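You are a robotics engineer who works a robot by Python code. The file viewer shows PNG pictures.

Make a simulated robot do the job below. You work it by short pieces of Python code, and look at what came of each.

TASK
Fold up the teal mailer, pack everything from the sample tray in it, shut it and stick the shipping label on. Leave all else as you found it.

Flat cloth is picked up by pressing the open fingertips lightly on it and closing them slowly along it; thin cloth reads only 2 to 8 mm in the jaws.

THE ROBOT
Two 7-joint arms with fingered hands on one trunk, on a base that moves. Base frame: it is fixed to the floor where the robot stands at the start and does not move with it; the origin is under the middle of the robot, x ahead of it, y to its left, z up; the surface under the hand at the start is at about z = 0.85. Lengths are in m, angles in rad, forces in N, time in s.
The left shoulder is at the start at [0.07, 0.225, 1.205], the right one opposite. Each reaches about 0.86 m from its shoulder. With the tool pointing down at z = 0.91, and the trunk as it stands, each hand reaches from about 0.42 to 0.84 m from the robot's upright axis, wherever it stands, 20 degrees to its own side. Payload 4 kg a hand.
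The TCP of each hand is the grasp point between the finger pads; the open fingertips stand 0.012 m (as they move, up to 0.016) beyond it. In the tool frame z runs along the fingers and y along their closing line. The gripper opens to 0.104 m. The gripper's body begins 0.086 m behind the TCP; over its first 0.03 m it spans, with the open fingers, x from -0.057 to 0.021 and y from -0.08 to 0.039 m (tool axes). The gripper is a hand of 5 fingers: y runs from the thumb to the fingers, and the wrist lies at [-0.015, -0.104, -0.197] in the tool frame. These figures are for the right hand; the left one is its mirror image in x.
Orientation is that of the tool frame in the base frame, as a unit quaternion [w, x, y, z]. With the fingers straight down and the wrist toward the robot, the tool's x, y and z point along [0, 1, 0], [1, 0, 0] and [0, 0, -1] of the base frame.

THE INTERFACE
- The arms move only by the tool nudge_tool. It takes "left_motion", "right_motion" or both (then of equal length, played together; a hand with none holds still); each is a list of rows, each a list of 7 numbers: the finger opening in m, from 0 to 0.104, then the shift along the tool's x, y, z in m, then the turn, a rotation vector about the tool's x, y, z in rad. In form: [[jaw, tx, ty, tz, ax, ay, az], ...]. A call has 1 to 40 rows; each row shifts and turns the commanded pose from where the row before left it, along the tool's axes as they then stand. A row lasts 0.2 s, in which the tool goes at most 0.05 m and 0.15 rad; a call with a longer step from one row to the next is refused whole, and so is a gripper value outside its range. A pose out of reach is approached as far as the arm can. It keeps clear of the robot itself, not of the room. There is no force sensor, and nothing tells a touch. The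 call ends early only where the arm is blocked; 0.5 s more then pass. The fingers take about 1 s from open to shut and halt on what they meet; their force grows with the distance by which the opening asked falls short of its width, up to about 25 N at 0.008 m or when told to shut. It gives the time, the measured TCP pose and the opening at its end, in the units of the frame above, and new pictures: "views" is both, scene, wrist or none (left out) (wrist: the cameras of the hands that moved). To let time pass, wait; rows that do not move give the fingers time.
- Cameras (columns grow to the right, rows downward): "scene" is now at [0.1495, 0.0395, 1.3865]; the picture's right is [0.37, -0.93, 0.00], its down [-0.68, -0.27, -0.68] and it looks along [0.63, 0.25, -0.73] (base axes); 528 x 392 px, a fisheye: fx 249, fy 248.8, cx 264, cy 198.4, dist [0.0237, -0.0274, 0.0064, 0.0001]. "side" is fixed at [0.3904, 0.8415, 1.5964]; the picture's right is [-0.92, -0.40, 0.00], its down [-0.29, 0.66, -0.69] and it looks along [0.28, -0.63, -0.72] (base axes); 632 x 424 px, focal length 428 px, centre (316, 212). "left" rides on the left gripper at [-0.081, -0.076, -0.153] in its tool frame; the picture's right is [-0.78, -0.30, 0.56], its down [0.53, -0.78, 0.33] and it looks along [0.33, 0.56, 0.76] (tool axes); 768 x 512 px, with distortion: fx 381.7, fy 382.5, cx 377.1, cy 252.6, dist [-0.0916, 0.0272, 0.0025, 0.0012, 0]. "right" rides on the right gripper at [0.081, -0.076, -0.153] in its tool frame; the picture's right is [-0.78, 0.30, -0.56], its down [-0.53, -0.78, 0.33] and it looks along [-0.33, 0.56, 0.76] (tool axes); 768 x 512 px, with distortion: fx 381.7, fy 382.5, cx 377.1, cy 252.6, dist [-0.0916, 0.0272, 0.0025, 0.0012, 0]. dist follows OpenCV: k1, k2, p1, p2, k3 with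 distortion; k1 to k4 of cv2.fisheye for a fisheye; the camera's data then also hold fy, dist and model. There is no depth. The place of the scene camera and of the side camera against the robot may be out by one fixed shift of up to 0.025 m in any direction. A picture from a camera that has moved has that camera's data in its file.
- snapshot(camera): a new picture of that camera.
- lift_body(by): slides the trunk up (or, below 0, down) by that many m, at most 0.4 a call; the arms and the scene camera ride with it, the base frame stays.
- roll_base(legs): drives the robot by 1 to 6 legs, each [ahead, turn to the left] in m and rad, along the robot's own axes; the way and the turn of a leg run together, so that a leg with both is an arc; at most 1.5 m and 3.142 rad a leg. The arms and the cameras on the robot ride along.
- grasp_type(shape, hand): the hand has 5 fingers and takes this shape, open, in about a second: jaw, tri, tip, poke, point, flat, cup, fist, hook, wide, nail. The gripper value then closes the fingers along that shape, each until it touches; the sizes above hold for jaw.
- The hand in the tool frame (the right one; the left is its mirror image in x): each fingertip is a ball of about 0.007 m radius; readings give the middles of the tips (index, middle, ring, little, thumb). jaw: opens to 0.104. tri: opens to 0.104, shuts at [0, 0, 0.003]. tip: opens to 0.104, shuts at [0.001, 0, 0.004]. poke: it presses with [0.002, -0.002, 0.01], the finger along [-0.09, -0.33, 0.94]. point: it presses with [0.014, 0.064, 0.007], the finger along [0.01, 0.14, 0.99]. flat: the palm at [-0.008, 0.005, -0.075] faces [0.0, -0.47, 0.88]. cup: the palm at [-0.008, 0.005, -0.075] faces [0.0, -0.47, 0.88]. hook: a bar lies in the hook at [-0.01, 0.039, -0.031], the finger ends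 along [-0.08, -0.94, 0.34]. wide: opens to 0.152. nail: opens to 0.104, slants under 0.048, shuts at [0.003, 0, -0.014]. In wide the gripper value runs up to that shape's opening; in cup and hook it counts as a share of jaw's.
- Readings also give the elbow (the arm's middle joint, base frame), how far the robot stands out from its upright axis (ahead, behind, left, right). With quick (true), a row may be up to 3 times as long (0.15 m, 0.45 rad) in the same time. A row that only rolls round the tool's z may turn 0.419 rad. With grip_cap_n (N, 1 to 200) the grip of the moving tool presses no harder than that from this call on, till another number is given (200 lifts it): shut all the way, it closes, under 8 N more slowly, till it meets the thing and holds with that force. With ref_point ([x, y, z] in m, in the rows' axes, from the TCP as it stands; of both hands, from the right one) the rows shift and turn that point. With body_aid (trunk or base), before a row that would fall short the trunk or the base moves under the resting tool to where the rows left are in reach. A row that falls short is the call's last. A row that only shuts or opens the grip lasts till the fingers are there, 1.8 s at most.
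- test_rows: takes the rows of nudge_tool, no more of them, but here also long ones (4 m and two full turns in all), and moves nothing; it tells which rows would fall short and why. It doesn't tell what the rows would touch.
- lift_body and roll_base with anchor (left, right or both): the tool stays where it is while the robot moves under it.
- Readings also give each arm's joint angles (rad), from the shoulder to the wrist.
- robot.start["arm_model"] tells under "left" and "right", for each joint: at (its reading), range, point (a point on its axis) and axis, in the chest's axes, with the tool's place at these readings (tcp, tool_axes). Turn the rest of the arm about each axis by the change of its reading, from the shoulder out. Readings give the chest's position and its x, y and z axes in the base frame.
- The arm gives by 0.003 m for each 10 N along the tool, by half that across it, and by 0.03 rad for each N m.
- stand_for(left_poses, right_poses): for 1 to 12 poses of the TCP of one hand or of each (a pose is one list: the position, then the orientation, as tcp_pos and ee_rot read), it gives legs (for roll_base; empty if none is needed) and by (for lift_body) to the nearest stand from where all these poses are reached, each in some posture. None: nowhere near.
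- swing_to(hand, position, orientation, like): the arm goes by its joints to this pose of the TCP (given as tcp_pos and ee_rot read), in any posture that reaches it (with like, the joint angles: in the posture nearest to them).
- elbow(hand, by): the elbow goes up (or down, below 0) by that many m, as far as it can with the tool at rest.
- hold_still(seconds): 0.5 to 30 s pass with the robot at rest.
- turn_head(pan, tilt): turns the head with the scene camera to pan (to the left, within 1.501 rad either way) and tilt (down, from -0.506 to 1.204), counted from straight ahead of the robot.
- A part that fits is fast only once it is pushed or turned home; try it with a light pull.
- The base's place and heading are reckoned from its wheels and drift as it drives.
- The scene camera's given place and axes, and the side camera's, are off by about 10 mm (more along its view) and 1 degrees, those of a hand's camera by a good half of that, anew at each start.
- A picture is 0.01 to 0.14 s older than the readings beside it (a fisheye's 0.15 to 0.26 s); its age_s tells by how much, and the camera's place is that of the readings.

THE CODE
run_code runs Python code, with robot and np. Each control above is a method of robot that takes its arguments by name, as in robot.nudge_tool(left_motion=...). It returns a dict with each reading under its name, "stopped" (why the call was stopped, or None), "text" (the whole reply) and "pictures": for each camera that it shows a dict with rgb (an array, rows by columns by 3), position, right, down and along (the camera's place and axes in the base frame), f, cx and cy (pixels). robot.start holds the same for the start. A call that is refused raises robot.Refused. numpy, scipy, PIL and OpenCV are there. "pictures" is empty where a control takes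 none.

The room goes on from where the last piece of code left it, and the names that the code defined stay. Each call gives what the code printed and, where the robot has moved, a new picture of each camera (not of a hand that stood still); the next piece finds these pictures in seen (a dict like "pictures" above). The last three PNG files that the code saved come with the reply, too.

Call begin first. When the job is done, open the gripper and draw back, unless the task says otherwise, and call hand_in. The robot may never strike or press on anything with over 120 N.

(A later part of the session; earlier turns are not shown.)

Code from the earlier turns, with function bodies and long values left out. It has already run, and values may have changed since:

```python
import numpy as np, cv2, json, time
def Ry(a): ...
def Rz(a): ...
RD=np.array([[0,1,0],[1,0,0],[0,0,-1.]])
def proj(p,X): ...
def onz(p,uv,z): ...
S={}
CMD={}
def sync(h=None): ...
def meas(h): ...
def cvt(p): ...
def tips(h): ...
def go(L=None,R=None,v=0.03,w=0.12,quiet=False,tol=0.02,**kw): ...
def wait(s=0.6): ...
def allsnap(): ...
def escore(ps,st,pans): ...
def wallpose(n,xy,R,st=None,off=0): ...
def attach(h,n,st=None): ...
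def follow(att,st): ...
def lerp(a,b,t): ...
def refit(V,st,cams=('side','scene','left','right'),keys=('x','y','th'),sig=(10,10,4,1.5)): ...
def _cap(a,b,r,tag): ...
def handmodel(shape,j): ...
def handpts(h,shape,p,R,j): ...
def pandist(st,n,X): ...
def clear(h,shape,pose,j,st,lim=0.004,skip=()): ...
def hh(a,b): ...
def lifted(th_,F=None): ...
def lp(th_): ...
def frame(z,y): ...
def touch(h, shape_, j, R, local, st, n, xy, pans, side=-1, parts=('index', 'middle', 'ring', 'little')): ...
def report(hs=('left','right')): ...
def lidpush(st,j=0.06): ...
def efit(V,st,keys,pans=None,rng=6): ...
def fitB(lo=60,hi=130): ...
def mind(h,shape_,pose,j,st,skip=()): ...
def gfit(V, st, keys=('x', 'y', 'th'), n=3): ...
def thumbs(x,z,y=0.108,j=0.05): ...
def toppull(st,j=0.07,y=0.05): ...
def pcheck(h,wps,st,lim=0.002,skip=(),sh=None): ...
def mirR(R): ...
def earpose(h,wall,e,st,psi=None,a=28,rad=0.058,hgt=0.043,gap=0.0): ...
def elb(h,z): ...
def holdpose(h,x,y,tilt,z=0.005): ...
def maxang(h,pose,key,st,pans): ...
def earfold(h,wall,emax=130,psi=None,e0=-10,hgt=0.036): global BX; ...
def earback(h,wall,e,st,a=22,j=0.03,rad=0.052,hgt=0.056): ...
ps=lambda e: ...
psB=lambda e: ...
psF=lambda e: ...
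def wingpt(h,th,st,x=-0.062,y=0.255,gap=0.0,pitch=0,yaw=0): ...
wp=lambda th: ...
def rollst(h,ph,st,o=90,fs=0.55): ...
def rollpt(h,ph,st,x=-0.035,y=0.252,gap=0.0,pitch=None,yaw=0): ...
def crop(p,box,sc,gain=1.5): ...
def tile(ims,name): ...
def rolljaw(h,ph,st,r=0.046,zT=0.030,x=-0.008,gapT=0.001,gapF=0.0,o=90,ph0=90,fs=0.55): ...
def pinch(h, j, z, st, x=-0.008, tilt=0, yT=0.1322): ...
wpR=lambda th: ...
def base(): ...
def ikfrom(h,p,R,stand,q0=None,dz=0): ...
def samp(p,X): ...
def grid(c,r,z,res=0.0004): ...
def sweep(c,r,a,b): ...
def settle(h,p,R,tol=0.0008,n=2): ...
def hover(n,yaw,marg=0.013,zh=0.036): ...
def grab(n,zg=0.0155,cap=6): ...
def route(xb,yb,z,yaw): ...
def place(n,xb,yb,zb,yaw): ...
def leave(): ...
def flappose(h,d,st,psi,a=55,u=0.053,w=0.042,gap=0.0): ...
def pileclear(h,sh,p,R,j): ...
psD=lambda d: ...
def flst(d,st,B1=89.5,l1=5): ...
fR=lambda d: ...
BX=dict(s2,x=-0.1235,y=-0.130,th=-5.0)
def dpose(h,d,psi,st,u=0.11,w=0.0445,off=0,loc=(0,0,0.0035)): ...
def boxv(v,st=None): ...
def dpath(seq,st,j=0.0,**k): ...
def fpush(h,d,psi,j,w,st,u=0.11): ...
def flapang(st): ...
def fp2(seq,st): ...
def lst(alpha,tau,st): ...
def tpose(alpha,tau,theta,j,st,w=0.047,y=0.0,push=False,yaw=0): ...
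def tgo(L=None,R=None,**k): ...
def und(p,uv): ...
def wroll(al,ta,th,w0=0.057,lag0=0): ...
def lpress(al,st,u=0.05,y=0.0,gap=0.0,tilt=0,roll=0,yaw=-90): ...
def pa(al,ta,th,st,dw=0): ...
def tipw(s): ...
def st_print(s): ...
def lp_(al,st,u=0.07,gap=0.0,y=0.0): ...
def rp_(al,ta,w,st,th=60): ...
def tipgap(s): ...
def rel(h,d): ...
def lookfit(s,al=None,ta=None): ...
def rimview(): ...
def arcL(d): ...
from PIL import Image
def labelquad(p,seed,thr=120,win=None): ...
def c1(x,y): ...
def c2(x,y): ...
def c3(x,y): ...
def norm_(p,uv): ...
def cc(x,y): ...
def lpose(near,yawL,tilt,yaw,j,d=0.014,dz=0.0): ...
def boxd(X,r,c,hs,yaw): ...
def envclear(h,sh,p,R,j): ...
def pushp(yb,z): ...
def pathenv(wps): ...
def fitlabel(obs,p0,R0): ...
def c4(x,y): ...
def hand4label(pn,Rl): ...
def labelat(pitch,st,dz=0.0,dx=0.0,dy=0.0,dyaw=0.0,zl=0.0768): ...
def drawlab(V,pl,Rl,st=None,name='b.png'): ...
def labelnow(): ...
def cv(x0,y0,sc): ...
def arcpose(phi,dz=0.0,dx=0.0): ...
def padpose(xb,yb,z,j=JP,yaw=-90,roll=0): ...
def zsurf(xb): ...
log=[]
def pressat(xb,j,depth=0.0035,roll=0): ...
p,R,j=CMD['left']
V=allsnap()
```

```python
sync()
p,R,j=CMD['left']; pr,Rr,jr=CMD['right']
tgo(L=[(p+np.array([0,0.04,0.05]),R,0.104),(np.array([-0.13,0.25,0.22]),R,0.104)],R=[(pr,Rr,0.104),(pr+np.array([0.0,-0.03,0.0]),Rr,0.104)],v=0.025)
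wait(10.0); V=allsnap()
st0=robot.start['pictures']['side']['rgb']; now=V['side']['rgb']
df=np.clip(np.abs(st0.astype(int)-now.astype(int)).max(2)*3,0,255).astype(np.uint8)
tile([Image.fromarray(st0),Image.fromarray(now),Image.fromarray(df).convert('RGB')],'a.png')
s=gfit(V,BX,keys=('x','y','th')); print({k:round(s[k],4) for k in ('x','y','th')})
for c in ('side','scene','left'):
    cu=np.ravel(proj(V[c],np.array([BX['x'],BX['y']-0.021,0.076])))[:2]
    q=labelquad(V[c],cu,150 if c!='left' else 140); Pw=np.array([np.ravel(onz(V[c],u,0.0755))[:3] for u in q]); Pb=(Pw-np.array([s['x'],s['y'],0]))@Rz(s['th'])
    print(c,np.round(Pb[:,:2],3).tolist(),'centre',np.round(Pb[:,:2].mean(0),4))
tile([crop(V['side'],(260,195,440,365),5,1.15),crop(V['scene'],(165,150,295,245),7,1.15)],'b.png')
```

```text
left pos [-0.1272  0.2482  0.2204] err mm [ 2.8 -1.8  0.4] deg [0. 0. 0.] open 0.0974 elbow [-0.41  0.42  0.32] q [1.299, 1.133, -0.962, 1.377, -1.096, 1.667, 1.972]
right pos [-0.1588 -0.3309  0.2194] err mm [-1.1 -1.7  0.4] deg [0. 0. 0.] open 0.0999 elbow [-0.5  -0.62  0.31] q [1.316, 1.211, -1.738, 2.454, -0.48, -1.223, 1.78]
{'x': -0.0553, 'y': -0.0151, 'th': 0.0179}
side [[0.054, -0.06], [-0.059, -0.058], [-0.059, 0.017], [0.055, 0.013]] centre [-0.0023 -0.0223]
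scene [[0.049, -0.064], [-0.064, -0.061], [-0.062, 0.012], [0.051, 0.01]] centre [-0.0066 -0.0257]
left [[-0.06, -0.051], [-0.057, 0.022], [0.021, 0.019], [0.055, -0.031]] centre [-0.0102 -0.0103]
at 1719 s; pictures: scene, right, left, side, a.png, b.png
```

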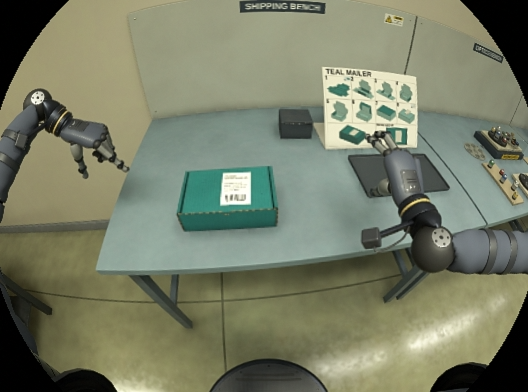

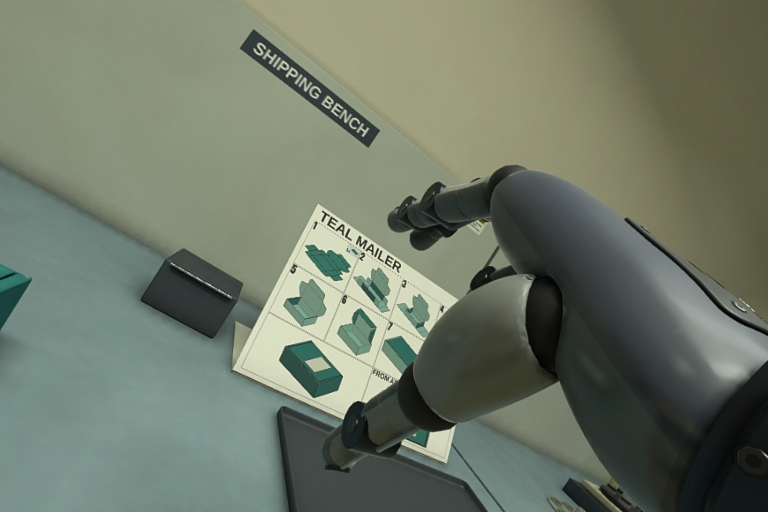

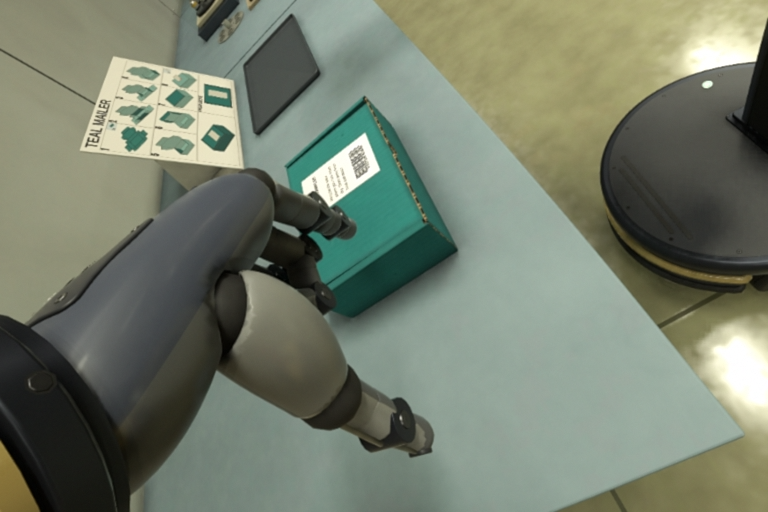

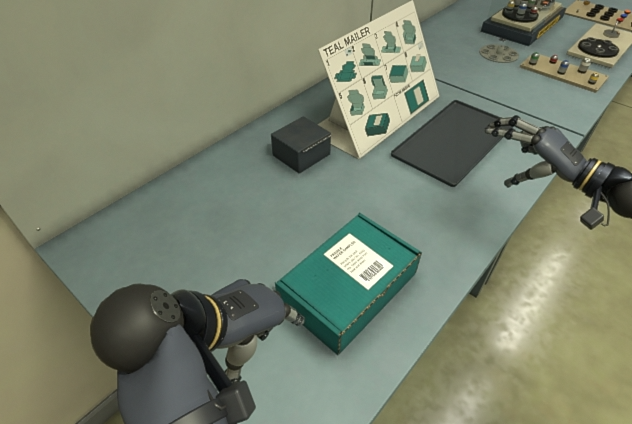

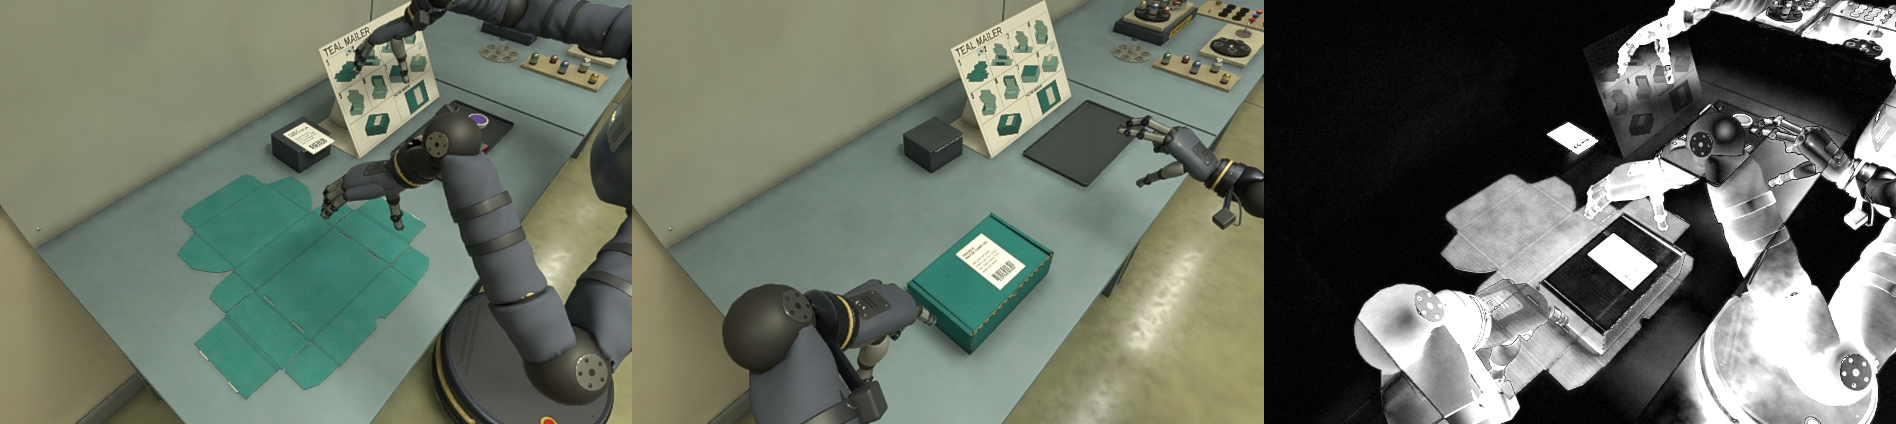

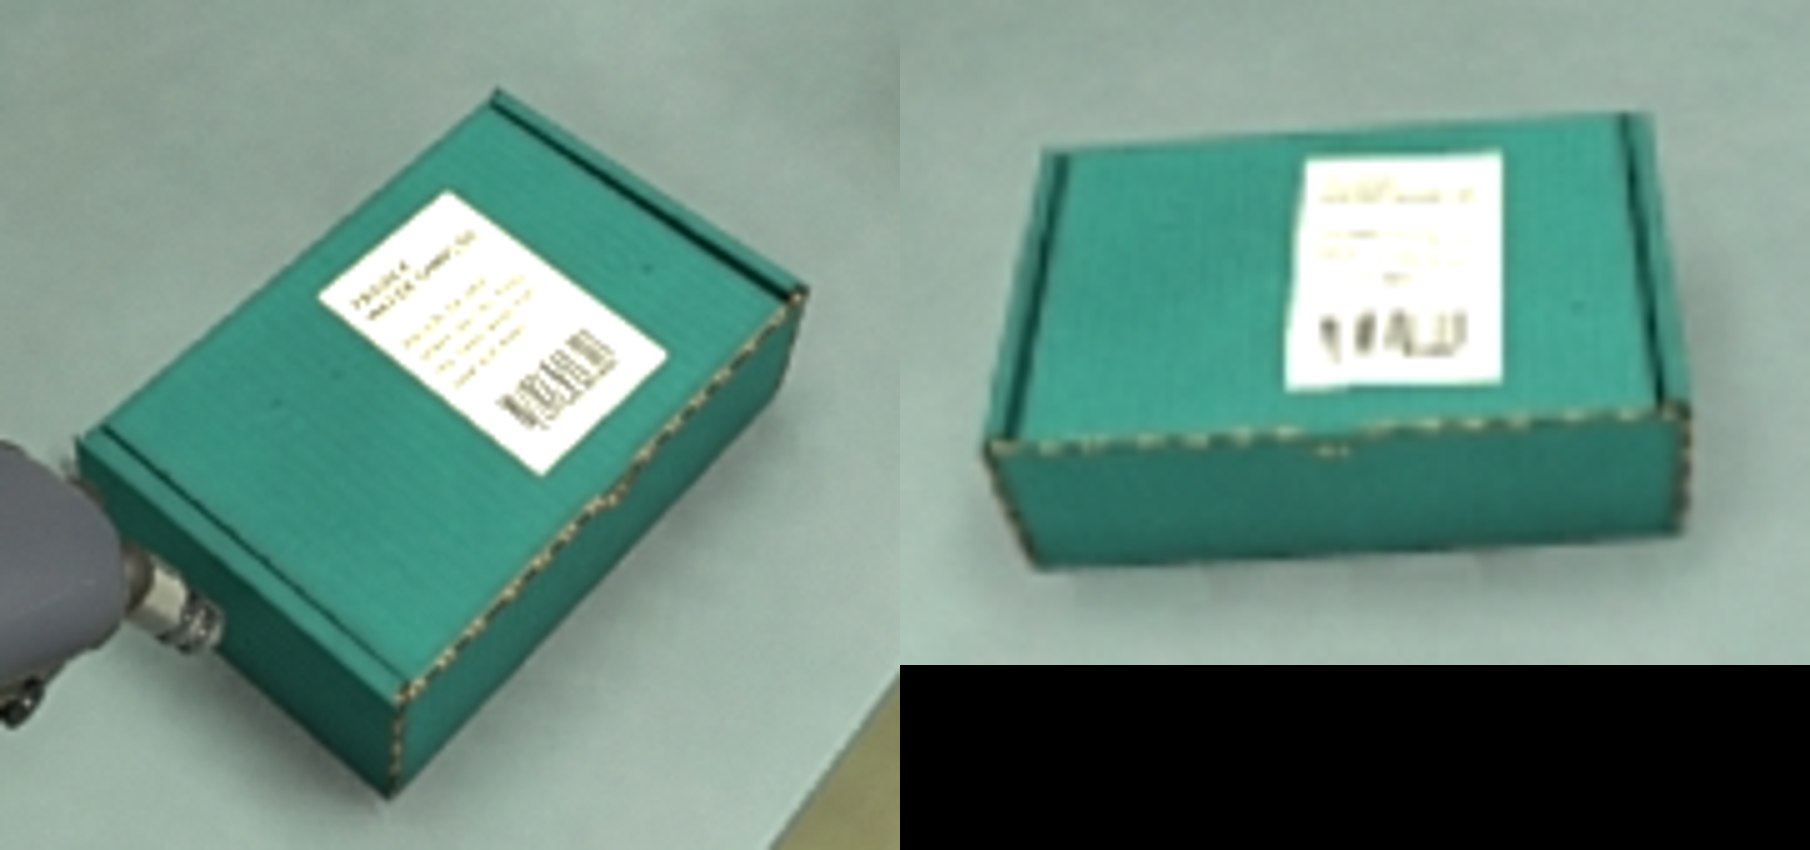

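Request:
hand_in()

```text
Handed in.
```

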